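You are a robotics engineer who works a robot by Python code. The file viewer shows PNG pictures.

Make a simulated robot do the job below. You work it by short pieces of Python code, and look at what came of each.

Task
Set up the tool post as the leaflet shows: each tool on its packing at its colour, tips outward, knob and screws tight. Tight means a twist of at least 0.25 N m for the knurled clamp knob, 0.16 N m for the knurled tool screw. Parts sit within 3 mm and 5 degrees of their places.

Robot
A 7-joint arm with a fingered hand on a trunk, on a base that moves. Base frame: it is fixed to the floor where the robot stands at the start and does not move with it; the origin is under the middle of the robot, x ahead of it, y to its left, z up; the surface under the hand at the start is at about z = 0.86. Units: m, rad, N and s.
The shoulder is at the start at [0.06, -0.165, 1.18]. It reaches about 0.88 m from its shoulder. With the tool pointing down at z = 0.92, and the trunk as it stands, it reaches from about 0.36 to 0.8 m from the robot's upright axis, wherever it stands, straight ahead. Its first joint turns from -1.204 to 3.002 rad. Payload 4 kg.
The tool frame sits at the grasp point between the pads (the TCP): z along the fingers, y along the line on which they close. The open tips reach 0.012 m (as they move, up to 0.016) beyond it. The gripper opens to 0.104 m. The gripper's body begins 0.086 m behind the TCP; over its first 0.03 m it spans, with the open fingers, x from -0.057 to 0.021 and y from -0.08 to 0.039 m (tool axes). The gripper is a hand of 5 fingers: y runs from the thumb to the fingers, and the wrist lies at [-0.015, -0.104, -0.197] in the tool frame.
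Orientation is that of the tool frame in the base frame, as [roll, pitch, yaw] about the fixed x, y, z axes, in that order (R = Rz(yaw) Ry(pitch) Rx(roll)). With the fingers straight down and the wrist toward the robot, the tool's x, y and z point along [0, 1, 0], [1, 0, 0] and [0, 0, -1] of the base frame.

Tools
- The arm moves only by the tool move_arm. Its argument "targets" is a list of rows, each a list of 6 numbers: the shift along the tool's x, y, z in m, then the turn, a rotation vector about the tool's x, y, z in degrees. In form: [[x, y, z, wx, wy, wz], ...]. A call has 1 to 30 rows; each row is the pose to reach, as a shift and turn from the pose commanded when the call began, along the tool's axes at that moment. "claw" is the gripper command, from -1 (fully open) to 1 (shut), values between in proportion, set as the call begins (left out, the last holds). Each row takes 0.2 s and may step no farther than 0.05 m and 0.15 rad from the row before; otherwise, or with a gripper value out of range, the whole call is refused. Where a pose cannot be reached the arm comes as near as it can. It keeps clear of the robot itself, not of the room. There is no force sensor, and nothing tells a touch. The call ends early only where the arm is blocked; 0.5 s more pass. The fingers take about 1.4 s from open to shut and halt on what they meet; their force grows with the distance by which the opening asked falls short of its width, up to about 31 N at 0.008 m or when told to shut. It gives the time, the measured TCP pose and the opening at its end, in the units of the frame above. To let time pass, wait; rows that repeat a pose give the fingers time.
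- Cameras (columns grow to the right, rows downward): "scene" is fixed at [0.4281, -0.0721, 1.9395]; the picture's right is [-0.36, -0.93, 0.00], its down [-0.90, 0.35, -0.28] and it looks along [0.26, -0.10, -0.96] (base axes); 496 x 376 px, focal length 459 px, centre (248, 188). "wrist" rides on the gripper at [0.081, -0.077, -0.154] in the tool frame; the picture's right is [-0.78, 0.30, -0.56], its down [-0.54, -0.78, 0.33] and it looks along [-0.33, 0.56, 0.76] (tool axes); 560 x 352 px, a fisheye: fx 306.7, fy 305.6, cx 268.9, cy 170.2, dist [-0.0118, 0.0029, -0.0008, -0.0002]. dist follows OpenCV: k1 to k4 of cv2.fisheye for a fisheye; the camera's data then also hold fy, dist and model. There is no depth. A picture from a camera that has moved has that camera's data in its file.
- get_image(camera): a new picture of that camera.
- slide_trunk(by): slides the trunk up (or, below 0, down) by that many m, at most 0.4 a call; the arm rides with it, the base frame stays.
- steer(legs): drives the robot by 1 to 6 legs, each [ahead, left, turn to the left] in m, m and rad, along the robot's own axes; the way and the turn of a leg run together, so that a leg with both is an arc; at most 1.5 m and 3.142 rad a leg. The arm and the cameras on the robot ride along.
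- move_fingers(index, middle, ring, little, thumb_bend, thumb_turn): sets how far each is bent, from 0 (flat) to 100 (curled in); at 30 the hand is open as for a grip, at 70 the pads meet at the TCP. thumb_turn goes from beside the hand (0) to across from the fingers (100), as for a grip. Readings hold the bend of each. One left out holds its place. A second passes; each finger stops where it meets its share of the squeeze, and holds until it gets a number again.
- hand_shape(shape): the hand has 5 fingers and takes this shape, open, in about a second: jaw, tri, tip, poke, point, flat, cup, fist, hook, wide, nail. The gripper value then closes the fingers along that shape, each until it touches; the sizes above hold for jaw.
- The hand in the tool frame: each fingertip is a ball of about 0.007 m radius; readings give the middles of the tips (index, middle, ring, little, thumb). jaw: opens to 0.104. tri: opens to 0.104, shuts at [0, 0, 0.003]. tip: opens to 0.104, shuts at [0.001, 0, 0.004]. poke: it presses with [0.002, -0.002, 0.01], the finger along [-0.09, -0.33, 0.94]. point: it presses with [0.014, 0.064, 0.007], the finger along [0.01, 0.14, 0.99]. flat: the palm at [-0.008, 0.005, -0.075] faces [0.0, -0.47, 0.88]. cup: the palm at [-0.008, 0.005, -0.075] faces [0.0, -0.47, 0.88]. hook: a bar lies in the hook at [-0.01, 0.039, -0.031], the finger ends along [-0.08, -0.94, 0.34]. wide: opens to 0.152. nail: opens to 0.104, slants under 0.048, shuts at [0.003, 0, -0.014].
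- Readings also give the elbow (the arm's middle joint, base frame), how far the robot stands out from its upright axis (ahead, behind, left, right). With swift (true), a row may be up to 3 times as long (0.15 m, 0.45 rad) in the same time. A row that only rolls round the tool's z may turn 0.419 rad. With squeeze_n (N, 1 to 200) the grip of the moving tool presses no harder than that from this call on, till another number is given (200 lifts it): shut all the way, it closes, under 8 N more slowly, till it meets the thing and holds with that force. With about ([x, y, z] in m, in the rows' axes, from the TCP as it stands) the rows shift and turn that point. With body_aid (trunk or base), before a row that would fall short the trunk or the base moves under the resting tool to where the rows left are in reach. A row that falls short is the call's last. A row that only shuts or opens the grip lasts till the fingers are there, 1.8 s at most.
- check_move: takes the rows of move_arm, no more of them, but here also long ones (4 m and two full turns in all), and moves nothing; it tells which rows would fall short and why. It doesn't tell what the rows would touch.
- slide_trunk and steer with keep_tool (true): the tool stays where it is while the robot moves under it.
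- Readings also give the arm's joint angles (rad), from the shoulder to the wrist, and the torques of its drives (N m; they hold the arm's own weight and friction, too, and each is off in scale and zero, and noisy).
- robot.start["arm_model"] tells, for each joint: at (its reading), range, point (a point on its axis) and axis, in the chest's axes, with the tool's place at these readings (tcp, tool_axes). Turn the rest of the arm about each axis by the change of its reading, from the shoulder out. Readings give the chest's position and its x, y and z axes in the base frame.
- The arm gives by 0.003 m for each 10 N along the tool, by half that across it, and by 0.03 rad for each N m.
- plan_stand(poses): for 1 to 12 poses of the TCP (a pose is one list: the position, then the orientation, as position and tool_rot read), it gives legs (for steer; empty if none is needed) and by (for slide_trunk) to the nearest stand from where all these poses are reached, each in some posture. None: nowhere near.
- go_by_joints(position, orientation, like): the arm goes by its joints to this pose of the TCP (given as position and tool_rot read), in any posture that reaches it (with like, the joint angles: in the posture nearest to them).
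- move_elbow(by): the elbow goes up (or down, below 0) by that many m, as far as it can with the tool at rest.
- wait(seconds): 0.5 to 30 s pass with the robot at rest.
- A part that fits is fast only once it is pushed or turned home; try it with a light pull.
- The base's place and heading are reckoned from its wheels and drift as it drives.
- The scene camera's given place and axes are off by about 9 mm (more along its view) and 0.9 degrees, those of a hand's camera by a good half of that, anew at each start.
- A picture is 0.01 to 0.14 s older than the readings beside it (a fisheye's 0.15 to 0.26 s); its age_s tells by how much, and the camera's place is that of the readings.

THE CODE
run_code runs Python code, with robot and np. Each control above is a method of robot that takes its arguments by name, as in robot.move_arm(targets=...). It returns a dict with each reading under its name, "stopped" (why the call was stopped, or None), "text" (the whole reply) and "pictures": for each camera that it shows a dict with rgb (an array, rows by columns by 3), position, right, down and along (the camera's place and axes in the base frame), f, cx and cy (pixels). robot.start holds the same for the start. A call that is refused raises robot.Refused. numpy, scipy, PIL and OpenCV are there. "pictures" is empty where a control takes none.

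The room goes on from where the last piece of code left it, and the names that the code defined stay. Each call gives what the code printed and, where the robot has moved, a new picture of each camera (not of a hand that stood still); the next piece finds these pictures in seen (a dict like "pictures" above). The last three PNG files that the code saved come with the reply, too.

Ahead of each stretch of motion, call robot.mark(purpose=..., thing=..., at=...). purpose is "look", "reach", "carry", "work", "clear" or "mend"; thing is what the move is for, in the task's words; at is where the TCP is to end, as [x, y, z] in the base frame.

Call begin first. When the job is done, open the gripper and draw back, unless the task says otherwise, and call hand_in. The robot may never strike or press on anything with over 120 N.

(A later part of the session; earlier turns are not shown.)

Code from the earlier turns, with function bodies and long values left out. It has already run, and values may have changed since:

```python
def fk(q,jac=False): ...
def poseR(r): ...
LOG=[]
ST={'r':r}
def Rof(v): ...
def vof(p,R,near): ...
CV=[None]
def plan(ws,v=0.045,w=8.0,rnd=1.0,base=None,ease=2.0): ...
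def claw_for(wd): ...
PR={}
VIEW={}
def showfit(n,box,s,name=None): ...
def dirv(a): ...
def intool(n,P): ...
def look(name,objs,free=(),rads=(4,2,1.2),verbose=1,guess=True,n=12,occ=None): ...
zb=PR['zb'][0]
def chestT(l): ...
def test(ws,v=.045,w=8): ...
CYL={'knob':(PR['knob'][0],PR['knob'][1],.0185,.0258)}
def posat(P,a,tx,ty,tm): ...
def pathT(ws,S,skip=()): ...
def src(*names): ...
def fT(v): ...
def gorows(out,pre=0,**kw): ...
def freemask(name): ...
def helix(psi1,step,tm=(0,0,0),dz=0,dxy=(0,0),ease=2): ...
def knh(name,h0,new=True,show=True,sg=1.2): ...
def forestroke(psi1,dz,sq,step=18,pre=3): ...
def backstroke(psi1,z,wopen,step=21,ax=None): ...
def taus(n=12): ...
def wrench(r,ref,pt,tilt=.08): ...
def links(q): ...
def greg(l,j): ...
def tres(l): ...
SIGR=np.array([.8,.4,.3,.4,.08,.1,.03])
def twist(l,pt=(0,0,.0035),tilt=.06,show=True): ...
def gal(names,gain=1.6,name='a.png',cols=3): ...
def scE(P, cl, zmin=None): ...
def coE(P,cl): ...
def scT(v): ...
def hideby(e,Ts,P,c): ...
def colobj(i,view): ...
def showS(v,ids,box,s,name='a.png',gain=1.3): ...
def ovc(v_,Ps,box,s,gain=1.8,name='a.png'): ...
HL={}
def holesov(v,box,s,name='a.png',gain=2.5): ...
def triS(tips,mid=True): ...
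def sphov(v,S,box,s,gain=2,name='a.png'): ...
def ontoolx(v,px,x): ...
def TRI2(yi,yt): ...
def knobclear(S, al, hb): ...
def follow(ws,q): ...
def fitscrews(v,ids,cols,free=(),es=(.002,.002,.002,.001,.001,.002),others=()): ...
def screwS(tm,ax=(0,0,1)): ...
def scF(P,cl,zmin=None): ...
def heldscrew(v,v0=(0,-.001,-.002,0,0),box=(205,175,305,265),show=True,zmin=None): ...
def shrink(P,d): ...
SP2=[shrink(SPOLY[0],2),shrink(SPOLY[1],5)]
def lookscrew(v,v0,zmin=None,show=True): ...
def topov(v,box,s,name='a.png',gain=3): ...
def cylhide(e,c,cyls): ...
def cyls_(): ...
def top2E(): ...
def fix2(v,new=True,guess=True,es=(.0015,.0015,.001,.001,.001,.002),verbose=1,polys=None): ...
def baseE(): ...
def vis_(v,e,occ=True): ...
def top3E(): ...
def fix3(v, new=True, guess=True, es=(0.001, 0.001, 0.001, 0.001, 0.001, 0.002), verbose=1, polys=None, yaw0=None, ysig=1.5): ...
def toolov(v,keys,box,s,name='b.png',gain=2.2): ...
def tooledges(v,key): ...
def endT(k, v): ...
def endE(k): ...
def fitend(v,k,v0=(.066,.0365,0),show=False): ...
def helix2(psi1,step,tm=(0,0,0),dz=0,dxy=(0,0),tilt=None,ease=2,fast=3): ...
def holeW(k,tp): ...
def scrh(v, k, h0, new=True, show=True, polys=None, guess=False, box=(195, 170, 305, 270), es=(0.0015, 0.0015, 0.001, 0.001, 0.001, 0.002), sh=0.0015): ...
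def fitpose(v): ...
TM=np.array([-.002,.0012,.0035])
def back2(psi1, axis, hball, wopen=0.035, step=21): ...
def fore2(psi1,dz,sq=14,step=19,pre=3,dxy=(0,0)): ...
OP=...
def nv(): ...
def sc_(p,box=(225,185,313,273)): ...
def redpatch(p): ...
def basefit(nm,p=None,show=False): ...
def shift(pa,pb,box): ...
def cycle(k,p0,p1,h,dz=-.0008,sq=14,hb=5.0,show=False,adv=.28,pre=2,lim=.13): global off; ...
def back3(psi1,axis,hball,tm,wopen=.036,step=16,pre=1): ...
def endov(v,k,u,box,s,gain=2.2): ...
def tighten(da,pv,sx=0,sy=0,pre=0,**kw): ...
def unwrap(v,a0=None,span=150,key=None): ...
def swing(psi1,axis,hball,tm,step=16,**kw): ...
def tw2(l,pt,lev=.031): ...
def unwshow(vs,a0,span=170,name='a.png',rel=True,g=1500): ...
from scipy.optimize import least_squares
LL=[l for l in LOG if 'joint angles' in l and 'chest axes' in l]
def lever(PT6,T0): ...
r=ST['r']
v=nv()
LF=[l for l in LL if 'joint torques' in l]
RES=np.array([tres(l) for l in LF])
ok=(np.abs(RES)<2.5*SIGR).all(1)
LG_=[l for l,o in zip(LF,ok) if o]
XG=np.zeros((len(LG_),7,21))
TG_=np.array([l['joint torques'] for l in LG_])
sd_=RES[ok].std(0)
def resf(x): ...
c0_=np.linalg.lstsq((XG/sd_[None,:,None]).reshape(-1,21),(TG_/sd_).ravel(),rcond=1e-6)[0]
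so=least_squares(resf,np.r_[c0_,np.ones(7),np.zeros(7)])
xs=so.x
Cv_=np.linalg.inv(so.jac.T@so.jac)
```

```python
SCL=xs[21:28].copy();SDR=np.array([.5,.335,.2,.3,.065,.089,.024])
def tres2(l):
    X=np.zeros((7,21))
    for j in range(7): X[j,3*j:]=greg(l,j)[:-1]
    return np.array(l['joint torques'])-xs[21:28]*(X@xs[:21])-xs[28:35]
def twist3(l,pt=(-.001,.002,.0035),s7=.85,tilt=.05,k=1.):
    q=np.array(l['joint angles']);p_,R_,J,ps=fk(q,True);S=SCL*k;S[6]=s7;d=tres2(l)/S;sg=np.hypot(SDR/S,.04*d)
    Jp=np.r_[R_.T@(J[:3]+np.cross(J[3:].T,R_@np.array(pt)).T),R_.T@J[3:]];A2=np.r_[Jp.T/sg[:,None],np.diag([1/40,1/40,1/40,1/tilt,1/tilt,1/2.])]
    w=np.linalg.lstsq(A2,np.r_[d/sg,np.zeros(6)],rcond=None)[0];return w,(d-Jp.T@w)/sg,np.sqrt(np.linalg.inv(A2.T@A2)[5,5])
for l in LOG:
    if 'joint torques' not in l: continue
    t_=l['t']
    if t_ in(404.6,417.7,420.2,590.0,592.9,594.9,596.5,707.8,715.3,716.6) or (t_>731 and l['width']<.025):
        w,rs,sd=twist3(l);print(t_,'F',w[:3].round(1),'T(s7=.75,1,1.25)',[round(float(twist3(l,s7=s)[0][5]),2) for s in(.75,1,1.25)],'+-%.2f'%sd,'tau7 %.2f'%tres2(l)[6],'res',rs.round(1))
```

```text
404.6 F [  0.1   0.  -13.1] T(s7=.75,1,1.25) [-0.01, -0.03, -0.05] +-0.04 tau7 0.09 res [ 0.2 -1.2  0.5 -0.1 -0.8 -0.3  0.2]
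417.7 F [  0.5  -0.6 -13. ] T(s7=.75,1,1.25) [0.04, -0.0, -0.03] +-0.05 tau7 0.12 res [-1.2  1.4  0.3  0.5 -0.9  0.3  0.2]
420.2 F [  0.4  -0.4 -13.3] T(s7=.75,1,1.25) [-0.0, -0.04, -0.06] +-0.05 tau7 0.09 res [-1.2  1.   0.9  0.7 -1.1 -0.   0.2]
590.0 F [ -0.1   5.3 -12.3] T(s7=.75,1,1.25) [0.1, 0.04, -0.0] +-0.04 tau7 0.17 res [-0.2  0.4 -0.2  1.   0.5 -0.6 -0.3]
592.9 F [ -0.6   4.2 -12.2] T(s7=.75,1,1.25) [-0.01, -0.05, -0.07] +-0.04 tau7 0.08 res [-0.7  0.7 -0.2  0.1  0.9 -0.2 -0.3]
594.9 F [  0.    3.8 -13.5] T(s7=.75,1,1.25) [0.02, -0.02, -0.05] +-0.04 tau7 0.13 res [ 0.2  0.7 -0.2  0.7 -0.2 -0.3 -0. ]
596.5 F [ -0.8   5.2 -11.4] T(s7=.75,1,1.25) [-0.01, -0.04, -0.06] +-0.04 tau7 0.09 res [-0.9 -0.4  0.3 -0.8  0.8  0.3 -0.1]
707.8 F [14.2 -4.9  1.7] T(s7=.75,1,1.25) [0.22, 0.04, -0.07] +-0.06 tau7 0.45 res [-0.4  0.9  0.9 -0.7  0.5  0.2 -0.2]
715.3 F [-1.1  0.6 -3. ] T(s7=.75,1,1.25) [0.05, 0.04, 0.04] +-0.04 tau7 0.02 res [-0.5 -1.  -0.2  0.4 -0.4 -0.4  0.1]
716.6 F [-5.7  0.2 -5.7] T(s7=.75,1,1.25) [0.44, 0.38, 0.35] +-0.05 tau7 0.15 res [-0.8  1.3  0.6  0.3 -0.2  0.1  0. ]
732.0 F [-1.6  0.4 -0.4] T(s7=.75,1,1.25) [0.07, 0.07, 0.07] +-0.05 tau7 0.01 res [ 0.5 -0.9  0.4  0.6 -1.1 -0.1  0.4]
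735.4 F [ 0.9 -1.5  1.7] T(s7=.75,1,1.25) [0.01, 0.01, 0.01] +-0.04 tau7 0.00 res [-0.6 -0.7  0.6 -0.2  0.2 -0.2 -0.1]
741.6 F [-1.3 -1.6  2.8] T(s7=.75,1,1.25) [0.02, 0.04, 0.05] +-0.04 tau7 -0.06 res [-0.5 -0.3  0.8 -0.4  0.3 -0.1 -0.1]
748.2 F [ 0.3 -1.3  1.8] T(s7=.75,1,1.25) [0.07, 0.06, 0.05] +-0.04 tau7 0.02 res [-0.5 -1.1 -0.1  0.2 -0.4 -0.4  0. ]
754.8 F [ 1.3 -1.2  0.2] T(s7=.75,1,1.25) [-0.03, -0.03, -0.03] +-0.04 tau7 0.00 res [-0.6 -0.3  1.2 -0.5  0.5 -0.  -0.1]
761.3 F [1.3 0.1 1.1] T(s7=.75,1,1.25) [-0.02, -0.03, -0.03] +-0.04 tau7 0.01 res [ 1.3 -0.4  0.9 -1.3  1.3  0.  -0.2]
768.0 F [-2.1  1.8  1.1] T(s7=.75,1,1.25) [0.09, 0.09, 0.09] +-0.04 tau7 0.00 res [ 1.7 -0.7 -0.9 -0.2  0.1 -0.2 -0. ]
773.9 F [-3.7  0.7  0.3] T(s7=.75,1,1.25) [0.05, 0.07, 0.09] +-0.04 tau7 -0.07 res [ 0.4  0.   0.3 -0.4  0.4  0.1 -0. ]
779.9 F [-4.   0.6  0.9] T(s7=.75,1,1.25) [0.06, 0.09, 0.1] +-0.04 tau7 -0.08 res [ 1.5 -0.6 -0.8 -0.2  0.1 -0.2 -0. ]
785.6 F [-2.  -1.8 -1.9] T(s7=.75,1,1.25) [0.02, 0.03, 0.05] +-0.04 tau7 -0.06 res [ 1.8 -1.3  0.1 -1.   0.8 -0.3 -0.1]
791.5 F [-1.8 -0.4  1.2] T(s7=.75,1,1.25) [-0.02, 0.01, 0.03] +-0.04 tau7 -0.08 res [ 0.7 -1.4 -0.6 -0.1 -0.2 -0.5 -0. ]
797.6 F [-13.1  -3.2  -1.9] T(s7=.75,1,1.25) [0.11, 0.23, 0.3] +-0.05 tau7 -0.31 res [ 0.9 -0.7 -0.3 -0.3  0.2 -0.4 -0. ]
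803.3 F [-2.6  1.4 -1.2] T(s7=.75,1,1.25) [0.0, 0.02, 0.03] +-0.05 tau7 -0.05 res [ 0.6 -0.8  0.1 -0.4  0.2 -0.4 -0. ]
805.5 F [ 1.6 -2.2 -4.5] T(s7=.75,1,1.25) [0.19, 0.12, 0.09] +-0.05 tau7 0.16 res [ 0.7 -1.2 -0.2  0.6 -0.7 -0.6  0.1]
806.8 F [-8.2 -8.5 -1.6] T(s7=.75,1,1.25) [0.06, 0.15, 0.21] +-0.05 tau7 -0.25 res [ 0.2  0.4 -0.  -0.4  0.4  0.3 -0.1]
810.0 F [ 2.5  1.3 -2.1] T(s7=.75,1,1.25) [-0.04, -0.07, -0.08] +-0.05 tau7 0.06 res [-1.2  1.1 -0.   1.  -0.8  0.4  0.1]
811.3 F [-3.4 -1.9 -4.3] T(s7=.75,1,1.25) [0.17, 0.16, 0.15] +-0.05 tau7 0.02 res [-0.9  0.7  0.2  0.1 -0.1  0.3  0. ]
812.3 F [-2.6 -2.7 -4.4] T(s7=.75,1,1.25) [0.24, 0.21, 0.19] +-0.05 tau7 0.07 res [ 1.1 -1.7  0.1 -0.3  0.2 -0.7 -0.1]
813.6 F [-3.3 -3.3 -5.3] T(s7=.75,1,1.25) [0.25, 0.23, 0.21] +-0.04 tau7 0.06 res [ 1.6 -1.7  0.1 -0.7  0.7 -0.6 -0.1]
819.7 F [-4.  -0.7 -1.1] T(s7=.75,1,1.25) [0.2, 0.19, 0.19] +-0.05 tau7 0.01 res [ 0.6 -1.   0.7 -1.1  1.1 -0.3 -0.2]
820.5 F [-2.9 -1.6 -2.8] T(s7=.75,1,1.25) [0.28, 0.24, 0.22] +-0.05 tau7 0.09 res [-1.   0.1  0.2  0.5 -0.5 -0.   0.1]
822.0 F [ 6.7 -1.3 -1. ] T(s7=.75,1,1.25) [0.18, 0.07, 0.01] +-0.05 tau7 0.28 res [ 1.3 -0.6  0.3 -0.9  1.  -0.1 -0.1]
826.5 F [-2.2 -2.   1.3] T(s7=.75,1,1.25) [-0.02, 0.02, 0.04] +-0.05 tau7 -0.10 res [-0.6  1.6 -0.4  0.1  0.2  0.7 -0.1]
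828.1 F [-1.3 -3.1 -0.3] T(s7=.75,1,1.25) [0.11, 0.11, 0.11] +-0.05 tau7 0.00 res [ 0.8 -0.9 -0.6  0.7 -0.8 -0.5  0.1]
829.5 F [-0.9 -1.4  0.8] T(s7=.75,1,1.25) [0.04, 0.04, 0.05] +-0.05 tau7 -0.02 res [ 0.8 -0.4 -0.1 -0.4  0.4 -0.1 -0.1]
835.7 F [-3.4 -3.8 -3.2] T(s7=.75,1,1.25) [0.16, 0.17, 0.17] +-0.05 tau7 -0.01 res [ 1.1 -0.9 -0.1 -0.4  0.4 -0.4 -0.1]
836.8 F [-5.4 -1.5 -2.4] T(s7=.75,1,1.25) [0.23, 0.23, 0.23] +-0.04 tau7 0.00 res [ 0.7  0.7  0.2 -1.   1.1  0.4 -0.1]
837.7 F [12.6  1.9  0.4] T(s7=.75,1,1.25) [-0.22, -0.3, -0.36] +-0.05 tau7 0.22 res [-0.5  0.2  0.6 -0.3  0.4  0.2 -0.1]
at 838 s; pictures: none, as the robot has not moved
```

```python
robot.mark(purpose='work',thing='knurled tool screw',at=[0.584,-0.127,0.9645])
r=back3(48, holeW(2,[.0001,.0001,87.5]), 97.6-5.8, (-.0005,.0025,.0035))
v=nv();h=scrh(v,2,97.5,polys=OP,guess=True)
print([ (k,PR['tp'+k][2].round(1)) for k in VIEW if k.startswith(('W28','W29','W30')) and 'sh'+k in PR])
print(twist3(r)[0].round(3))
```

```text
t 840.1 pose [0.5839, -0.1284, 0.9661, 48.0256, -0.034, -0.1719] w 0.0375 stopped None | err mm [-1.1 -1.3  1.3] [ 0.03 -0.03 -0.17]
   q [1.038, 1.234, -1.279, 2.1, 1.312, -0.827, -0.002] tau [12.32, 3.3, 6.96, 3.62, 0.08, 1.17, -0.14] tips [0.0086, 0.0264, 0.0045] [0.0006, -0.0264, 0.0032] chest z 1.2623
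W300 head top h 98.3 plate [0.1 0.5] 88.1 off hole [-0.4 -0.1] cem 50.6 n 75 e [ 3.4 -1.6  0. ] head in tool [ 1.3  2.6 -2.5]
[('W280', np.float64(91.2)), ('W281', np.float64(88.9)), ('W282', np.float64(92.9)), ('W283', np.float64(93.0)), ('W284', np.float64(88.9)), ('W285', np.float64(87.7)), ('W286', np.float64(87.1)), ('W287', np.float64(87.0)), ('W288', np.float64(87.1)), ('W289', np.float64(86.8)), ('W290', np.float64(85.9)), ('W291', np.float64(86.5)), ('W292', np.float64(87.3)), ('W293', np.float64(87.6)), ('W294', np.float64(87.3)), ('W295', np.float64(92.7)), ('W296', np.float64(94.2)), ('W297', np.float64(87.6)), ('W298', np.float64(87.7)), ('W299', np.float64(86.6)), ('W300', np.float64(88.1))]
[-0.168  0.272  0.103 -0.013  0.016 -0.024]
at 840 s; pictures: scene, wrist, a.png
```

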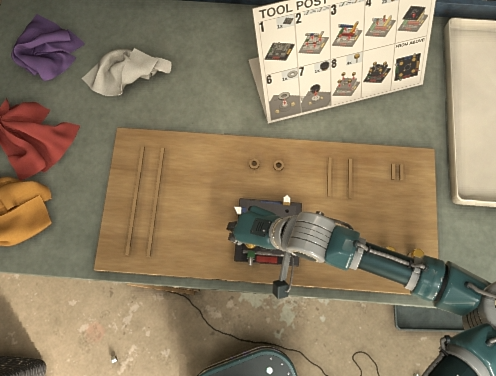

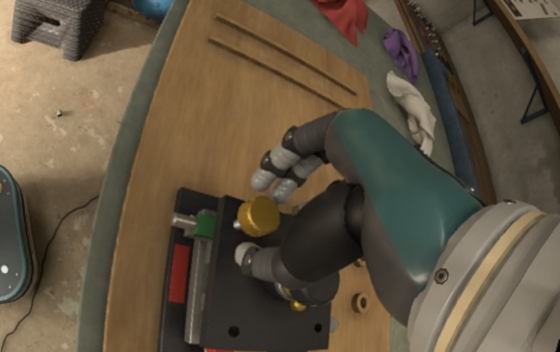

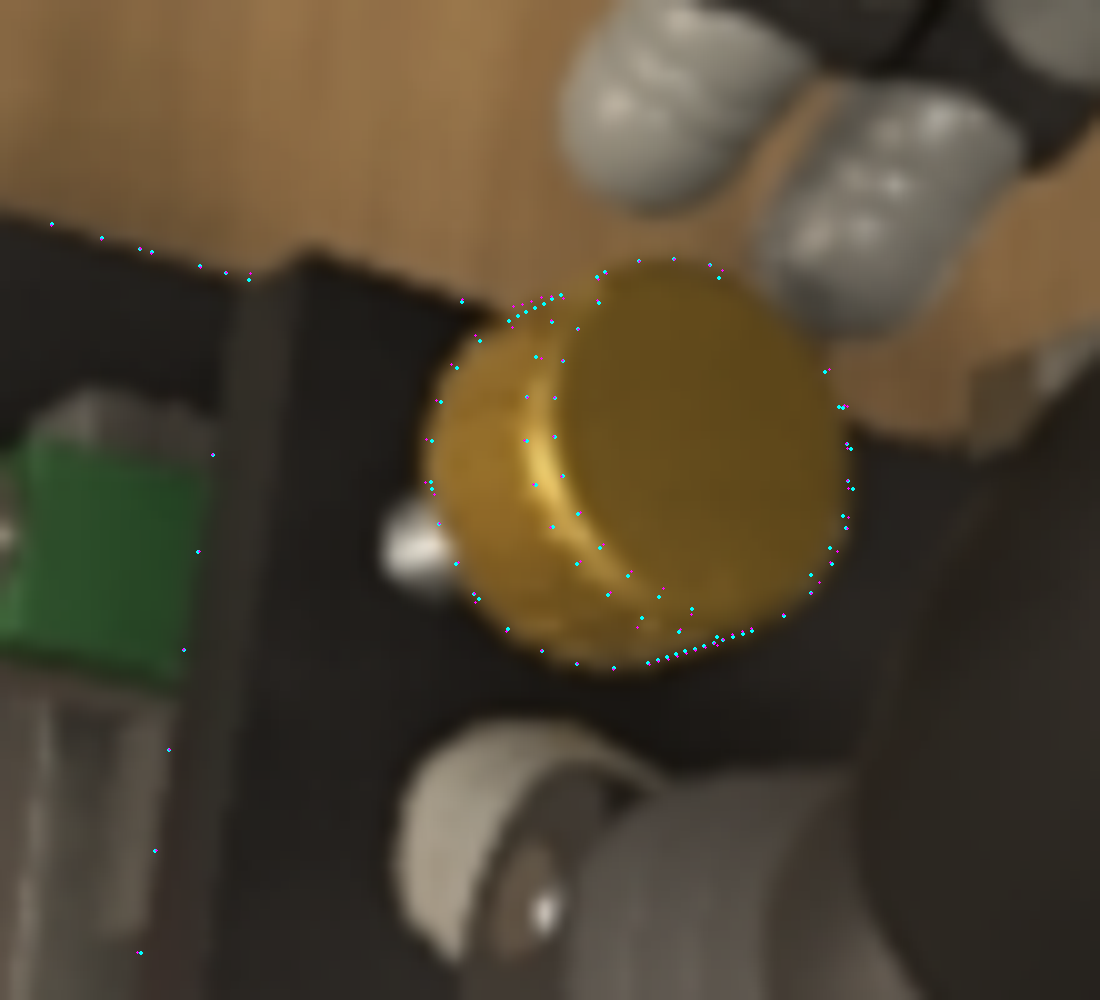

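```python
vs=['W286','W287','W288','W289','W290','W291','W292','W293','W294','W295','W296','W297','W298','W299','W300']
for v in vs:
    rd=VIEW[v]['p']['read'];print(v,'t',rd['t'],'w',rd['width'],'psi %.1f'%fitpose(v)[3],'T %.2f'%twist3(rd)[0][5],'h %.1f'%((PR['sh'+v][2]-zb)*1000))
unwshow(vs,170,170)
```

```text
Traceback (most recent call last):
  File "code538", line 3, in <module>
    rd=VIEW[v]['p']['read'];print(v,'t',rd['t'],'w',rd['width'],'psi %.1f'%fitpose(v)[3],'T %.2f'%twist3(rd)[0][5],'h %.1f'%((PR['sh'+v][2]-zb)*1000))
                                        ~~^^^^^
KeyError: 't'
at 840 s; pictures: none, as the robot has not moved
```

```python
print(VIEW['W300']['p']['read'].keys())
for v in vs:
    rd=VIEW[v]['p']['read'];print(v,'psi %.1f'%fitpose(v)[3],'h %.1f'%((PR['sh'+v][2]-zb)*1000), rd.get('width'))
for l in LOG[-22:]:
    print(l['t'],l['width'],'psi %.1f'%vof(np.array(l['position']),poseR(l),30)[3],twist3(l)[0].round(2))
unwshow(vs,170,170)
```

```text
dict_keys(['stopped', 'taken'])
W286 psi 18.2 h 97.7 None
W287 psi 6.5 h 97.6 None
W288 psi 47.8 h 98.2 None
W289 psi 24.4 h 97.3 None
W290 psi 17.9 h 97.6 None
W291 psi -1.1 h 97.8 None
W292 psi 48.1 h 97.7 None
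W293 psi 48.2 h 97.0 None
W294 psi 30.6 h 96.5 None
W295 psi 30.3 h 96.8 None
W296 psi 48.2 h 97.5 None
W297 psi 22.7 h 97.3 None
W298 psi 13.6 h 97.6 None
W299 psi 10.0 h 96.8 None
W300 psi 48.1 h 98.3 None
808.7 0.0378 psi 41.8 [ 0.18  0.02 -0.15 -0.01  0.    0.05]
810.0 0.0191 psi 41.7 [ 2.52  1.34 -2.06 -0.01 -0.01 -0.05]
811.3 0.0197 psi 28.0 [-3.35 -1.95 -4.31 -0.01  0.    0.16]
812.3 0.0192 psi 17.8 [-2.55 -2.71 -4.36  0.01 -0.01  0.22]
813.6 0.0189 psi 6.1 [-3.35 -3.27 -5.29  0.02 -0.01  0.24]
816.6 0.0373 psi 47.5 [-0.07  0.41  0.59  0.   -0.   -0.01]
819.7 0.0169 psi 24.2 [-3.97 -0.73 -1.12  0.02  0.01  0.19]
820.5 0.0171 psi 17.4 [-2.92 -1.61 -2.79 -0.01 -0.01  0.26]
822.0 0.0166 psi -1.4 [ 6.71 -1.31 -0.96  0.02  0.    0.13]
823.3 0.0389 psi -1.3 [ 0.17  0.01  0.06  0.01  0.   -0.02]
824.7 0.0389 psi 48.2 [ 0.08 -1.38 -1.6  -0.   -0.   -0.01]
825.3 0.0389 psi 47.9 [-0.26  0.12  0.64  0.02 -0.    0.06]
826.5 0.0162 psi 48.1 [-2.19 -1.97  1.26 -0.02  0.   -0.  ]
828.1 0.0186 psi 30.2 [-1.27 -3.07 -0.33  0.   -0.02  0.11]
829.5 0.0035 psi 30.0 [-0.88 -1.37  0.77  0.01  0.    0.04]
830.8 0.0395 psi 30.0 [-0.04 -0.13 -0.01 -0.    0.   -0.01]
831.8 0.0386 psi 48.0 [-0.24 -0.8  -0.5  -0.01  0.01 -0.03]
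832.4 0.0355 psi 48.1 [ 0.07 -0.09 -0.12 -0.   -0.02  0.04]
835.7 0.0139 psi 22.2 [-3.39 -3.78 -3.16  0.01 -0.    0.16]
836.8 0.0132 psi 13.4 [-5.38 -1.5  -2.36  0.01  0.02  0.23]
837.7 0.0112 psi 9.4 [12.56  1.9   0.45  0.    0.01 -0.26]
840.1 0.0375 psi 48.0 [-0.17  0.27  0.1  -0.01  0.02 -0.02]
W286 cam 156.3 plate 87.1 bright at 2.8 mod 15 amp 0.0043
W287 cam 145.1 plate 87.0 bright at 10.6 mod 15 amp 0.0081
W288 cam -175.4 plate 87.1 bright at 0.7 mod 15 amp 0.0080
W289 cam 160.4 plate 86.8 bright at 9.5 mod 15 amp 0.0073
W290 cam 155.2 plate 85.9 bright at 8.3 mod 15 amp 0.0030
W291 cam 137.7 plate 86.5 bright at 4.9 mod 15 amp 0.0111
W292 cam -175.1 plate 87.3 bright at 11.9 mod 15 amp 0.0083
W293 cam -176.4 plate 87.6 bright at 8.9 mod 15 amp 0.0020
W294 cam 165.6 plate 87.3 bright at 2.4 mod 15 amp 0.0024
W295 cam 165.2 plate 92.7 bright at 1.7 mod 15 amp 0.0010
W296 cam -176.7 plate 94.2 bright at 9.0 mod 15 amp 0.0037
W297 cam 159.1 plate 87.6 bright at 4.8 mod 15 amp 0.0063
W298 cam 150.5 plate 87.7 bright at 2.9 mod 15 amp 0.0061
W299 cam 150.0 plate 86.6 bright at 5.8 mod 15 amp 0.0082
W300 cam -174.3 plate 88.1 bright at 10.4 mod 15 amp 0.0056
at 840 s; pictures: a.png
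```

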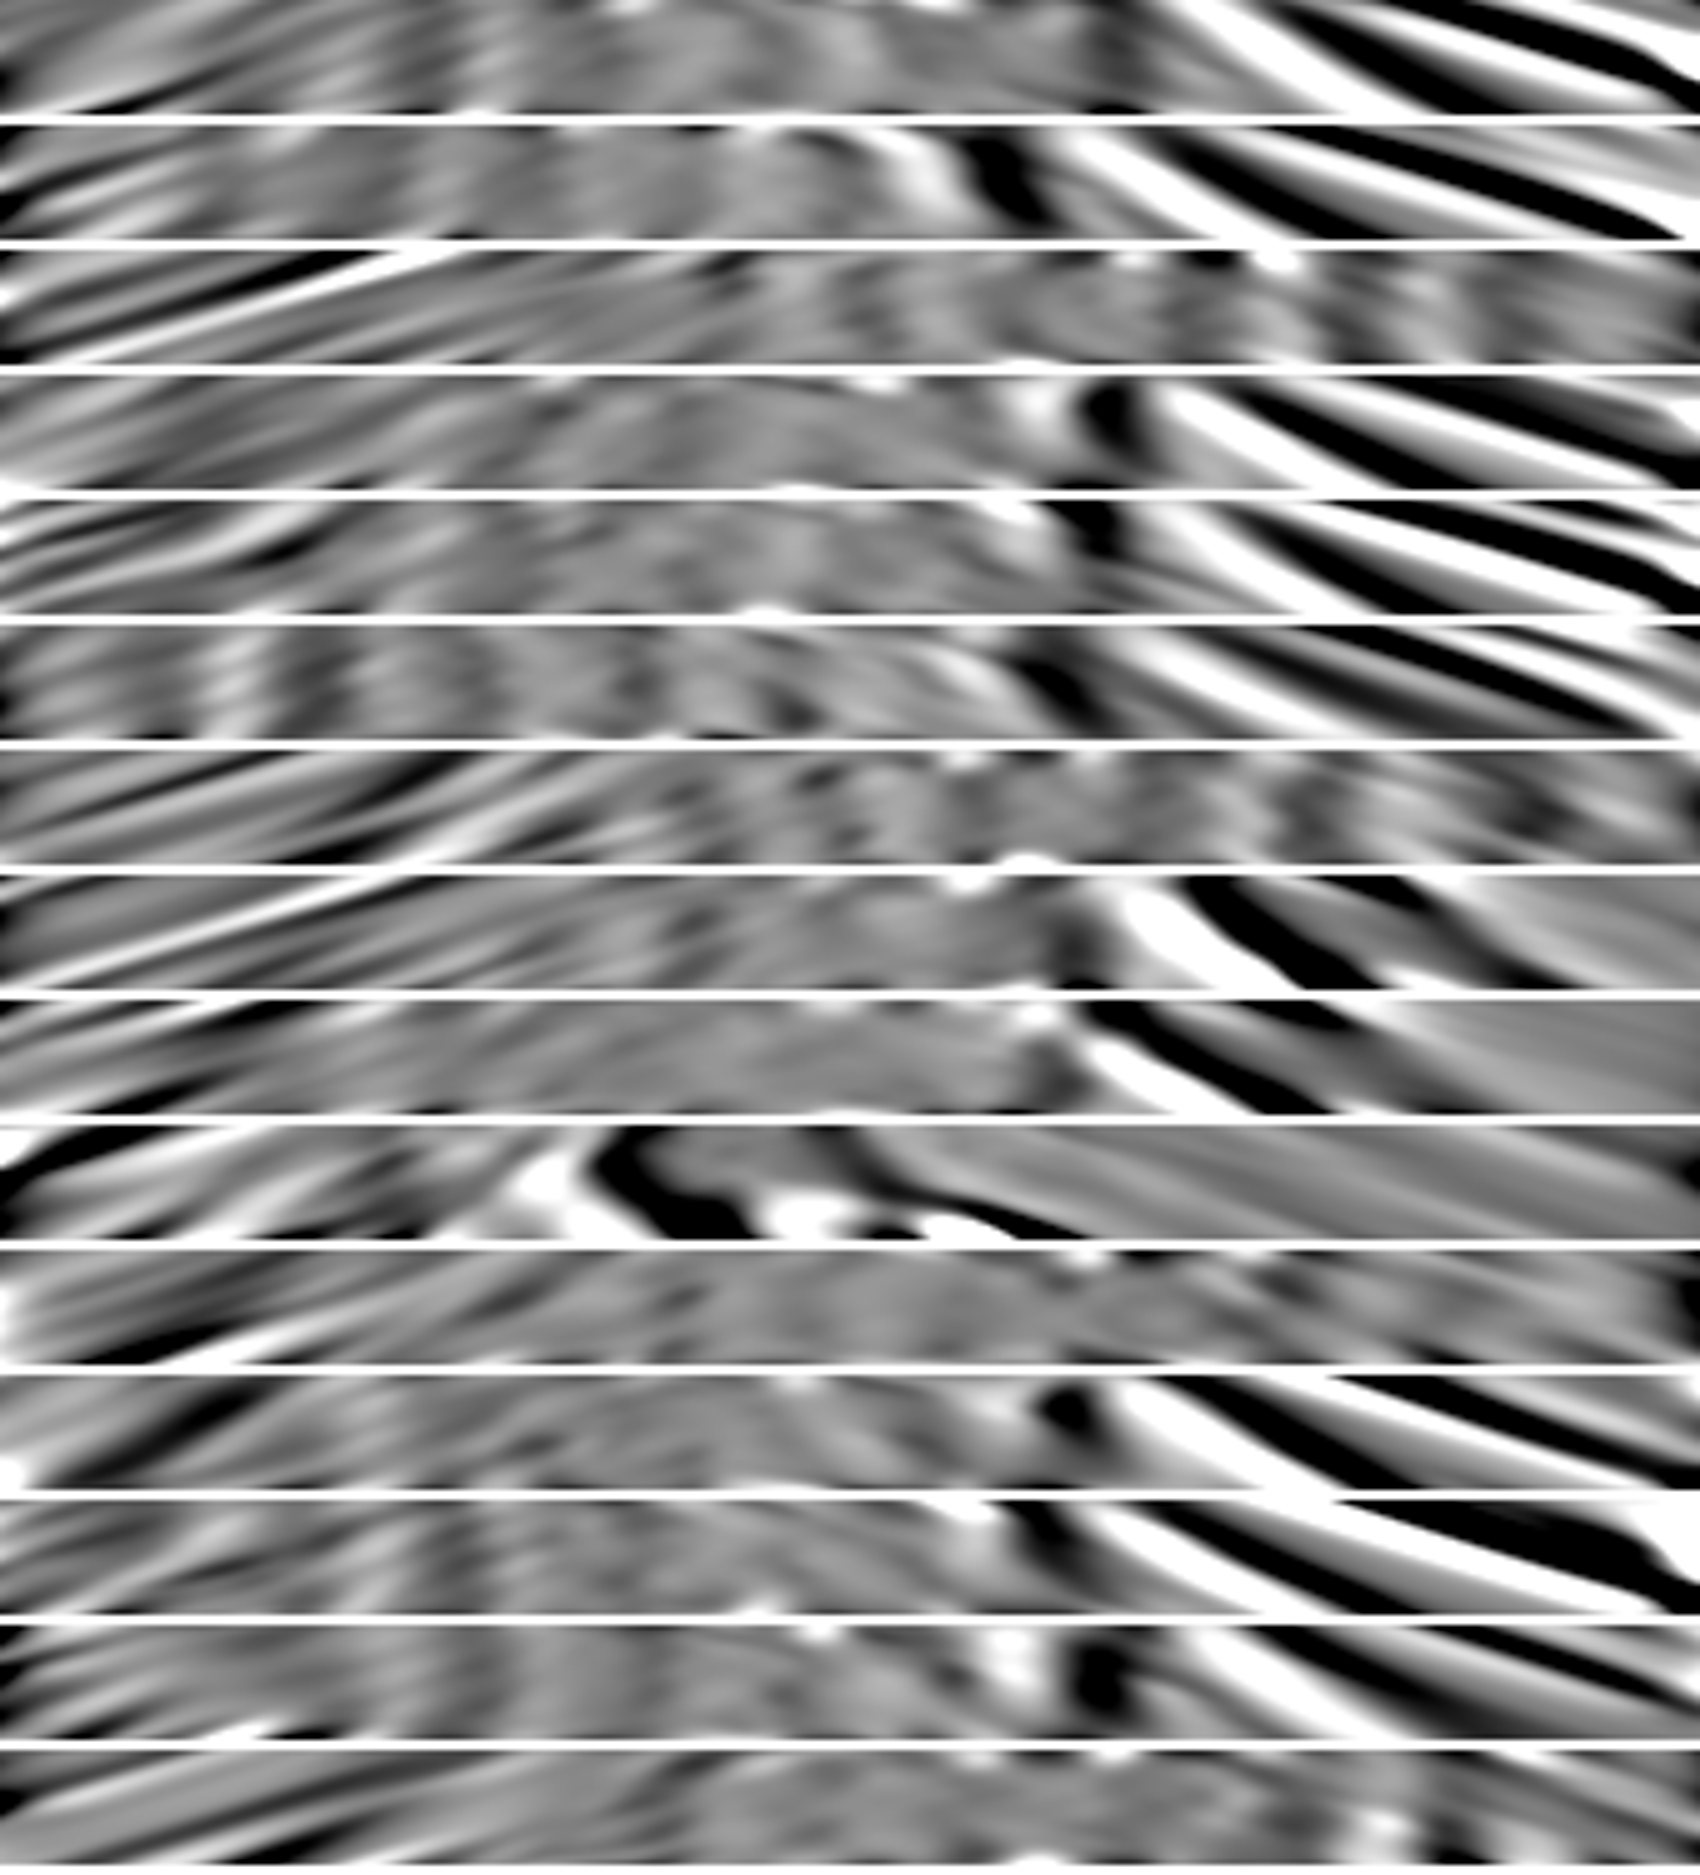

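```python
def bite(ht,ask=.010,da=25,tgt=(-.5,2.5)):
    # ht: head in tool (mm); centre while closing, then twist
    a=CV[0][3];dx,dy=ht[0]-tgt[0],ht[1]-tgt[1]
    d=(dx*dirv(a+90)+dy*dirv(a))/1000
    v0=CV[0].copy();v1=v0.copy();v1[:2]+=d[:2]
    pv=np.array([tgt[0]/1000,tgt[1]/1000,.0035])
    CV[0]=v1;out=helix2(a-da,5,pv,ease=1,fast=1);CV[0]=v0
    out=np.r_[[v1]*4,out]
    r=gorows(out,claw=claw_for(ask),squeeze_n=200)
    w=twist3(r,pt=pv);print('T %.3f'%w[0][5],'F',w[0][:3].round(1),'tips',(np.array(r['fingertips'])[[0,1,4]]*1000).round(1).tolist())
    return pv
print(Rof(CV[0]).round(2),dirv(48+90),dirv(48))
```

```text
[[-0.74  0.67  0.  ]
 [ 0.67  0.74  0.  ]
 [ 0.    0.   -1.  ]] [-0.7431  0.6691  0.    ] [0.6691 0.7431 0.    ]
at 840 s; pictures: none, as the robot has not moved
```

```python
robot.mark(purpose='work',thing='knurled tool screw',at=[0.584,-0.127,0.9645])
pv=bite((1.3,2.6),ask=.010,da=25)
v=nv();h=scrh(v,2,97.5,polys=SP2,guess=True)
```

```text
t 842.5 pose [0.5831, -0.1236, 0.9648, 23.273, -0.2631, 0.3438] w 0.0157 stopped None | err mm [-0.1  1.2 -0. ] [ 0.27 -0.26  0.34]
   q [0.965, 1.213, -1.239, 2.234, 0.855, -0.977, 0.714] tau [12.48, 4.35, 7.24, 3.1, -0.62, -0.11, -0.04] tips [0.0089, 0.014, 0.0027] [-0.0058, -0.0145, 0.0008] chest z 1.2615
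T 0.285 F [-3.2 -2.2 -2.3] tips [[8.9, 14.0, 2.7], [-8.0, 17.5, 4.0], [-5.8, -14.5, 0.8]]
W301 head top h 97.5 plate [ 0.1 -0.5] 85.99 off hole [-0.1 -0. ] cem 36.8 n 50 e [ 3.2 -1.4 -0.8] head in tool [-2.4  3.2 -3.3]
at 842 s; pictures: scene, wrist, a.png
```

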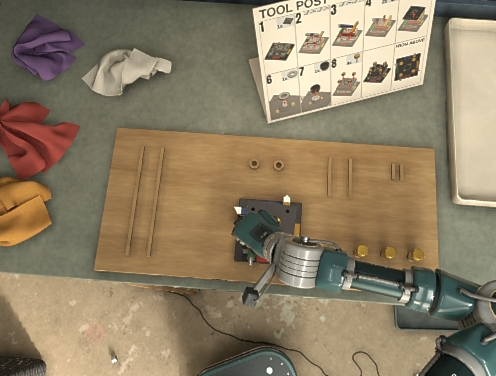

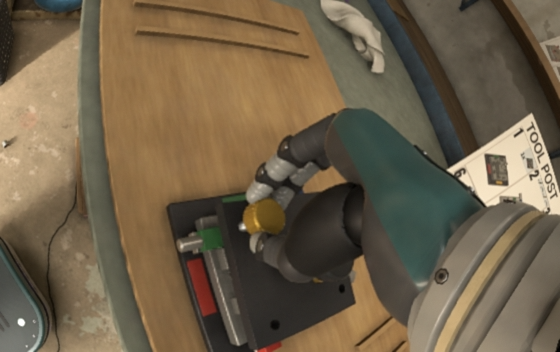

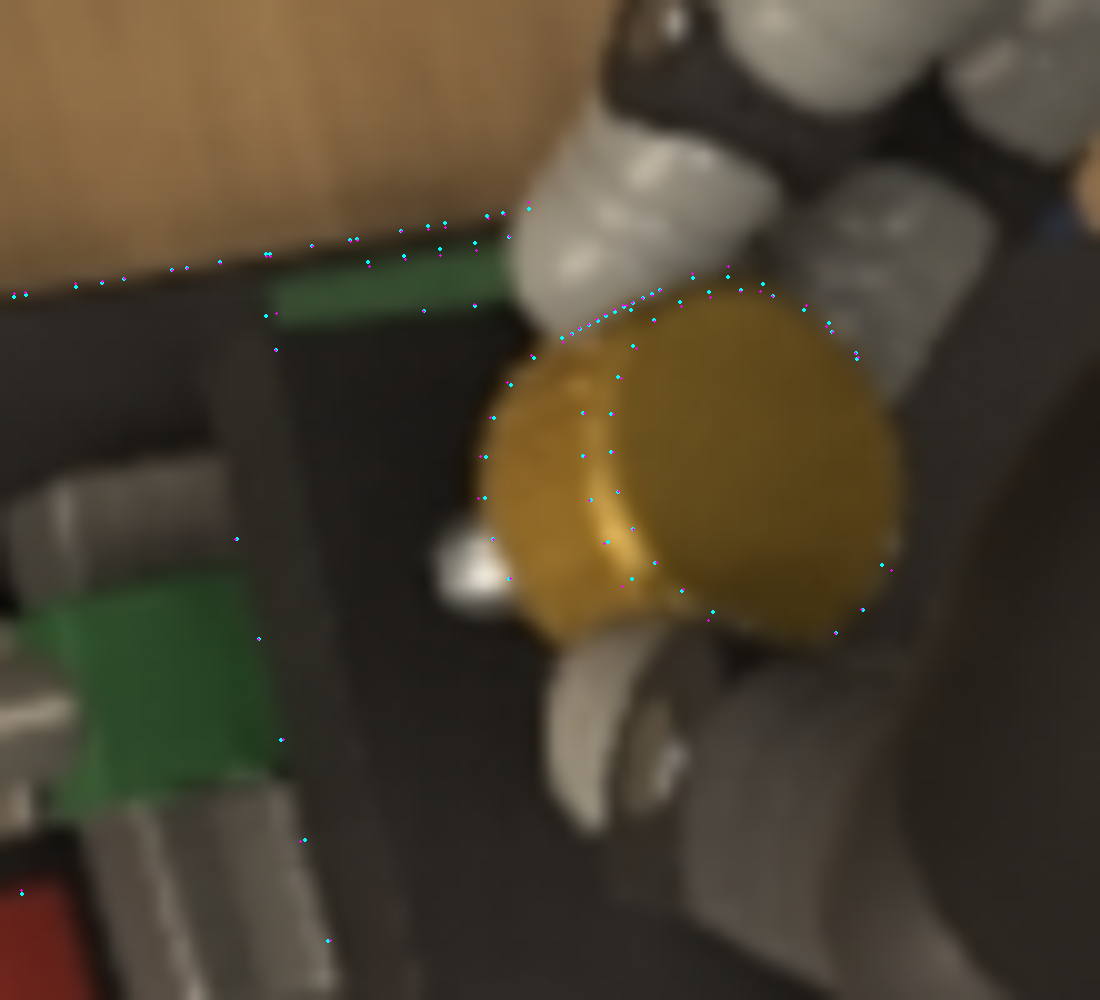

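```python
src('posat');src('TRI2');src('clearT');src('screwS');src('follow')
CYL['i2']=None
print({k:(np.round(v[0],4) if v is not None else None,)+(tuple(v[1:]) if v is not None else ()) for k,v in CYL.items()})
CYL.pop('i2')
print(PR['sc2'],PR['sc3'],PR['sc4'],PR['co2'])
```

```text
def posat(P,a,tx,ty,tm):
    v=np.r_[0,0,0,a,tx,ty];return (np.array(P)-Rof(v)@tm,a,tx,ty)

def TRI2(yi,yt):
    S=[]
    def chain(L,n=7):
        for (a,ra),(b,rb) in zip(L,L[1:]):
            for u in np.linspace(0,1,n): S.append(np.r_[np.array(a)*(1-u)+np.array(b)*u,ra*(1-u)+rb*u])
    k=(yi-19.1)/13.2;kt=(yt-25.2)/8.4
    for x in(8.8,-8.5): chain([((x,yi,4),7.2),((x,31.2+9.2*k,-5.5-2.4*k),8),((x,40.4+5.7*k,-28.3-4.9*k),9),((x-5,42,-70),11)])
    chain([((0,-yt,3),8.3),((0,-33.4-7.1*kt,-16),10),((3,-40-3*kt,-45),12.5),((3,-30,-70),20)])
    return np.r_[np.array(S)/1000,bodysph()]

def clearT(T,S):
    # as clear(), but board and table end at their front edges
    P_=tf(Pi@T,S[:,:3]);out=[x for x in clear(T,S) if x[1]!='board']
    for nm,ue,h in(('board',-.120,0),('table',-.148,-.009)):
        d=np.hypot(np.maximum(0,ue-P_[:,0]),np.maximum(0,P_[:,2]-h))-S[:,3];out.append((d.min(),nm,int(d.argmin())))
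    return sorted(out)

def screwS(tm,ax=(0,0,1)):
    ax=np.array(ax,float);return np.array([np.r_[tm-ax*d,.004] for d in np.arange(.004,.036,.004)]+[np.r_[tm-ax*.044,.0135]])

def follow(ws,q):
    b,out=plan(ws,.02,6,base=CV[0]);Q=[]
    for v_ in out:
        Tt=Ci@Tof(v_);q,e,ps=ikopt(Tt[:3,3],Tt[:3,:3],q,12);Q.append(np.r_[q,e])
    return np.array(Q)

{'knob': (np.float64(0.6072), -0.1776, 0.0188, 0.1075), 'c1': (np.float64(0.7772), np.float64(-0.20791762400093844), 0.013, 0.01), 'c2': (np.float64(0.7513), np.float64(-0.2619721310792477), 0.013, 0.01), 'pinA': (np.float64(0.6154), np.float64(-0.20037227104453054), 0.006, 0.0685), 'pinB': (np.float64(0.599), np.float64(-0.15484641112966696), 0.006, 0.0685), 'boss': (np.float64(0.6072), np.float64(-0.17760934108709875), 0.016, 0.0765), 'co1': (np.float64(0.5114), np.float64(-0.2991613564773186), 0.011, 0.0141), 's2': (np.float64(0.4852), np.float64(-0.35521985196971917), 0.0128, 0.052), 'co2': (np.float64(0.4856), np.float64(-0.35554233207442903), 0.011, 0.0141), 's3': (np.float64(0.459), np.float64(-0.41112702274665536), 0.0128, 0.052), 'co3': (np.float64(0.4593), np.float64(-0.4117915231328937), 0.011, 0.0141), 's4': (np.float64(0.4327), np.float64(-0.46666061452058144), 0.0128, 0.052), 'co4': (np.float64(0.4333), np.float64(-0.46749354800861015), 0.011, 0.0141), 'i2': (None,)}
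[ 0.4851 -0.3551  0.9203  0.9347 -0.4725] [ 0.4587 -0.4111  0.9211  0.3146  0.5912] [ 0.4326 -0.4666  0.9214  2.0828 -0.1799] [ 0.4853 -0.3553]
at 842 s; pictures: none, as the robot has not moved
```

```python
H=HL[2];CYL['i2']=(H[0],H[1],.0128,.098)
c=CV[0].copy()
P2=np.r_[PR['sc2'][:2],0]
hov=posat(P2+[0,0,.9185-.0035+.040],120,0,0,TM)
ws=[(c[:3]+[0,0,.002],c[3]),(c[:3]+[-.002,-.002,.034],c[3]+22),((.535,-.24,1.015),90),(np.array(hov[0])+[.004,.012,.022],116),hov]
pathT(ws,TRI2(31,31))
q=np.array(ST['r']['joint angles']);Ci=np.linalg.inv(chestT(ST['r']))
Q=follow(ws,q);print(Q[::3].round(2));test(ws,.04,8.4)
```

```text
{'i2': (7.2, 0.02, 21), 'knob': (23.0, 0.31, 21), 'top': (23.3, 0.0, 21), 's2': (30.3, 0.99, 21), 'pinB': (32.5, 0.0, 21), 'boss': (37.3, 0.0, 21)}
[[ 0.95  1.22 -1.21  2.23  0.88 -0.97  0.67  0.  ]
 [ 0.95  1.25 -1.11  2.18  1.2  -0.93  0.23  0.  ]
 [ 0.86  1.32 -0.96  2.08  1.6  -0.96 -0.37  0.  ]
 [ 0.67  1.35 -0.72  1.95  1.88 -1.16 -0.9   0.  ]
 [ 0.49  1.31 -0.48  1.83  1.97 -1.45 -1.27  0.  ]
 [ 0.39  1.34 -0.41  1.71  2.   -1.62 -1.6   0.  ]
 [ 0.44  1.38 -0.54  1.6   2.   -1.72 -1.92  0.  ]]
14 every row is in reach
fingertips at the last pose, as now bent (base frame): [[0.467, -0.349, 0.957], [0.48, -0.337, 0.956], [0.506, -0.348, 1.025], [0.517, -0.344, 1.03], [0.494, -0.366, 0.958]]
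at 842 s; pictures: scene, wrist
```

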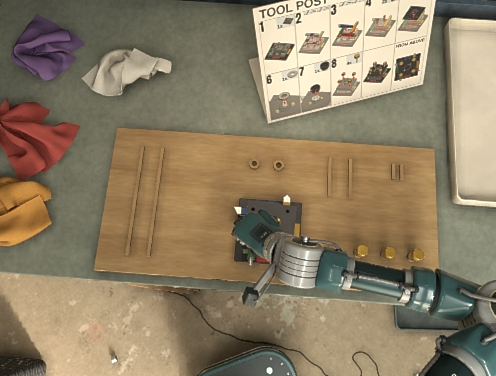

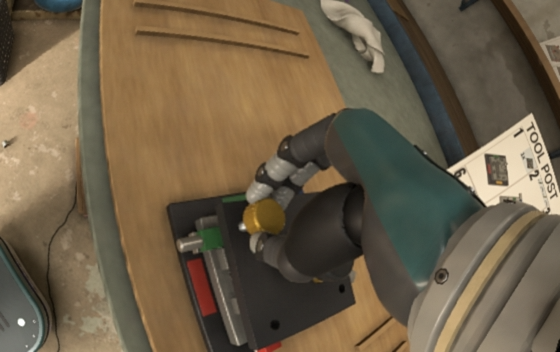

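```python
def go2(ws,v=.04,w=8.4,pre=0,ease=2.,hold=0,**kw):
    b,out=plan(ws,v,w,base=CV[0],ease=ease)
    if hold: out=np.r_[out,np.repeat(out[-1:],hold,0)]
    return gorows(out,pre=pre,**kw)
robot.mark(purpose='clear',thing='knurled tool screw',at=[float(x) for x in ws[1][0]])
r=gorows(np.array([CV[0]]),claw=claw_for(.044),squeeze_n=200)
robot.mark(purpose='reach',thing='knurled tool screw',at=[float(x) for x in hov[0]])
r=go2(ws[1:])
v=nv();look(v,[],guess=True);VIEW[v]['p']['polys']=OP
fitscrews(v,[2,3],[2,3]);showfit(v,(150,150,400,352),5,'a.png')
print(PR['e_'+v],intool(v,PR['sc2'][:3])*1000)
```

```text
t 844.2 pose [0.5821, -0.1259, 0.9648, 22.7008, 0.0913, 0.0] w 0.0448 stopped None | err mm [-1.1 -1.1 -0. ] [-0.3   0.09  0.  ]
   q [0.967, 1.211, -1.239, 2.234, 0.853, -0.993, 0.721] tau [12.51, 2.98, 6.58, 4.38, -0.28, 0.8, -0.13] tips [0.0084, 0.0292, 0.0041] [0.0008, -0.0301, 0.0039] chest z 1.2614
t 848.1 pose [0.4828, -0.3562, 0.961, 119.8277, -0.034, 0.2292] w 0.0448 stopped None | err mm [-1.2  0.9  2.5] [-0.17 -0.03  0.23]
   q [0.925, 1.443, -1.148, 1.588, 2.072, -1.627, -2.016] tau [10.32, 5.99, 6.56, 1.8, 0.47, -0.39, -0.13] tips [0.0084, 0.0292, 0.0041] [0.0008, -0.0301, 0.0039] chest z 1.2617
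(np.float64(86.9), array([-0.0001, -0.001 , -0.0015,  0.0002, -0.0009, -0.0068]))
e_W302 [-0.0005 -0.0009 -0.0014  0.0027  0.0008  0.001 ] +- [0.0001 0.0002 0.0003 0.0017 0.0017 0.0013]
{'W302': (173, 0.46)} cost 113.8 3.5
[-0.0005 -0.0009 -0.0014  0.0027  0.0008  0.001 ] [-3.6487  1.993  39.5537]
at 848 s; pictures: scene, wrist, a.png
```

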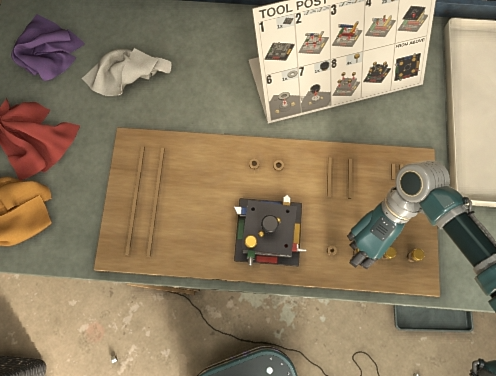

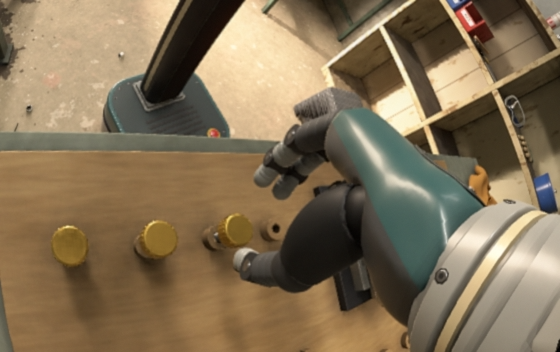

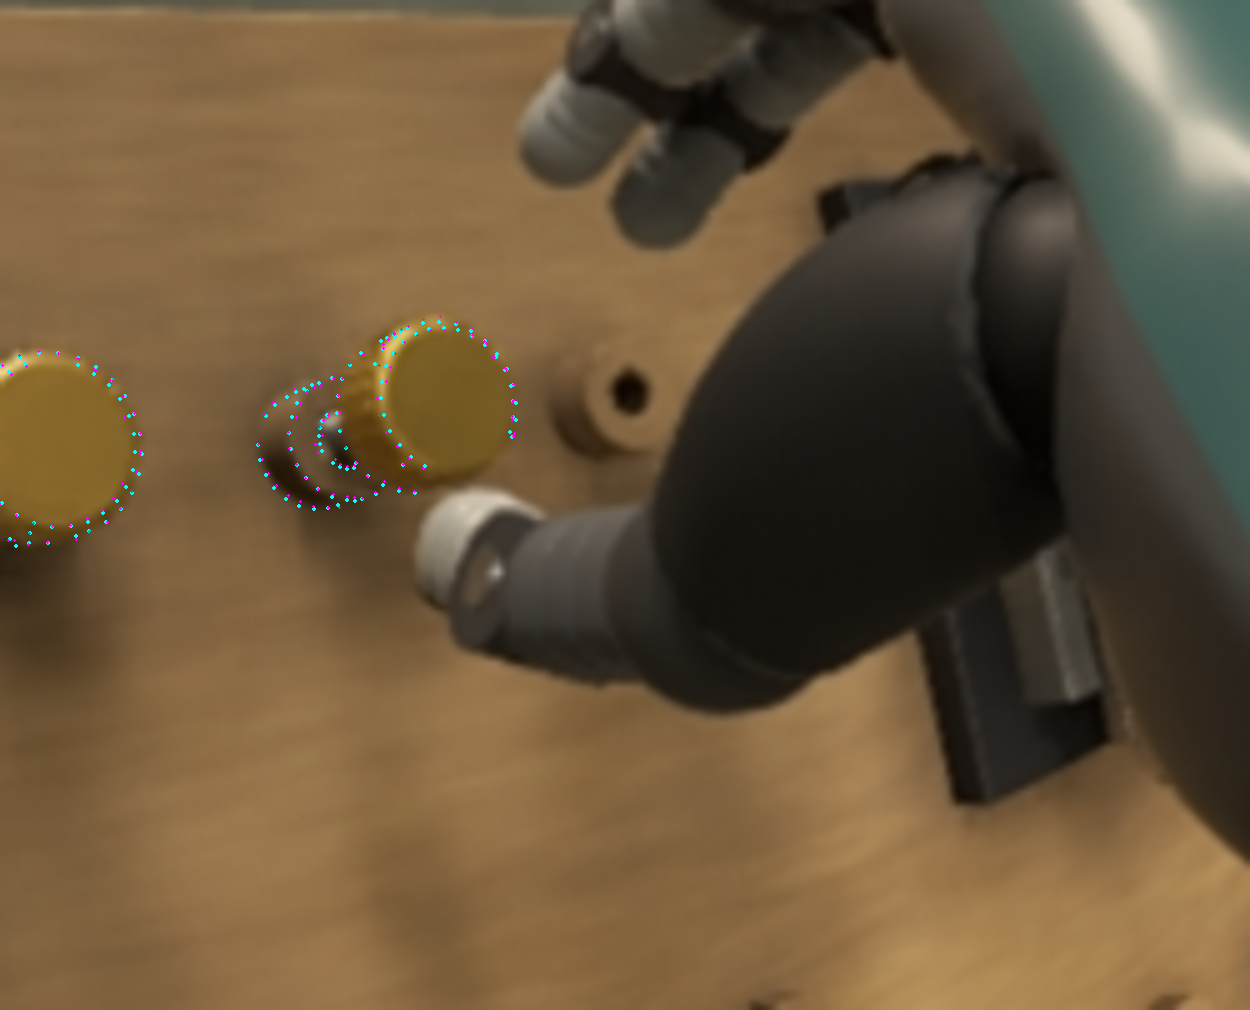

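```python
def pickS(i,v):
    ht=intool(v,PR['sc%d'%i][:3]);c=CV[0];fp=fitpose(v)
    tgt=posat(np.r_[PR['sc%d'%i][:2],.9203-.0053],c[3],0,0,TM)
    p=np.array(tgt[0])-(fp[:3]-c[:3]);print('cmd',p.round(4),'fit-cmd',((fp-c)[:3]*1000).round(1))
    robot.mark(purpose='reach',thing='knurled tool screw',at=[float(x) for x in p])
    r=go2([(p+[0,0,.012],c[3]),(p,c[3])],v=.014,ease=1.5)
    return r
r=pickS(2,v)
v=nv();look(v,[],guess=True);VIEW[v]['p']['polys']=OP
fitscrews(v,[2,3],[2,3]);showfit(v,(150,150,400,352),5,'a.png')
print(PR['e_'+v],intool(v,PR['sc2'][:3])*1000)
```

```text
cmd [ 0.4849 -0.3557  0.9171] fit-cmd [-0.9 -1.4  1.4]
t 849.5 pose [0.4834, -0.3548, 0.9189, 119.8277, -0.034, 0.2292] w 0.0448 stopped None | err mm [-1.5  0.9  1.8] [-0.17 -0.03  0.23]
   q [0.909, 1.4, -1.241, 1.539, 2.054, -1.538, -2.075] tau [10.23, 6.94, 6.33, 2.73, 0.52, -0.37, -0.15] tips [0.0084, 0.0292, 0.0041] [0.0008, -0.0301, 0.0039] chest z 1.2644
(np.float64(103.4), array([-0.0014, -0.0012,  0.0001,  0.0026,  0.0006,  0.0007]))
e_W303 [-0.0013 -0.0013  0.0005  0.0019 -0.0006  0.0018] +- [0.0001 0.0001 0.0002 0.0016 0.0016 0.0011]
{'W303': (181, 0.42)} cost 108.1 3.4
[-0.0013 -0.0013  0.0005  0.0019 -0.0006  0.0018] [-2.2311  1.236  -1.3716]
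at 849 s; pictures: scene, wrist, a.png
```

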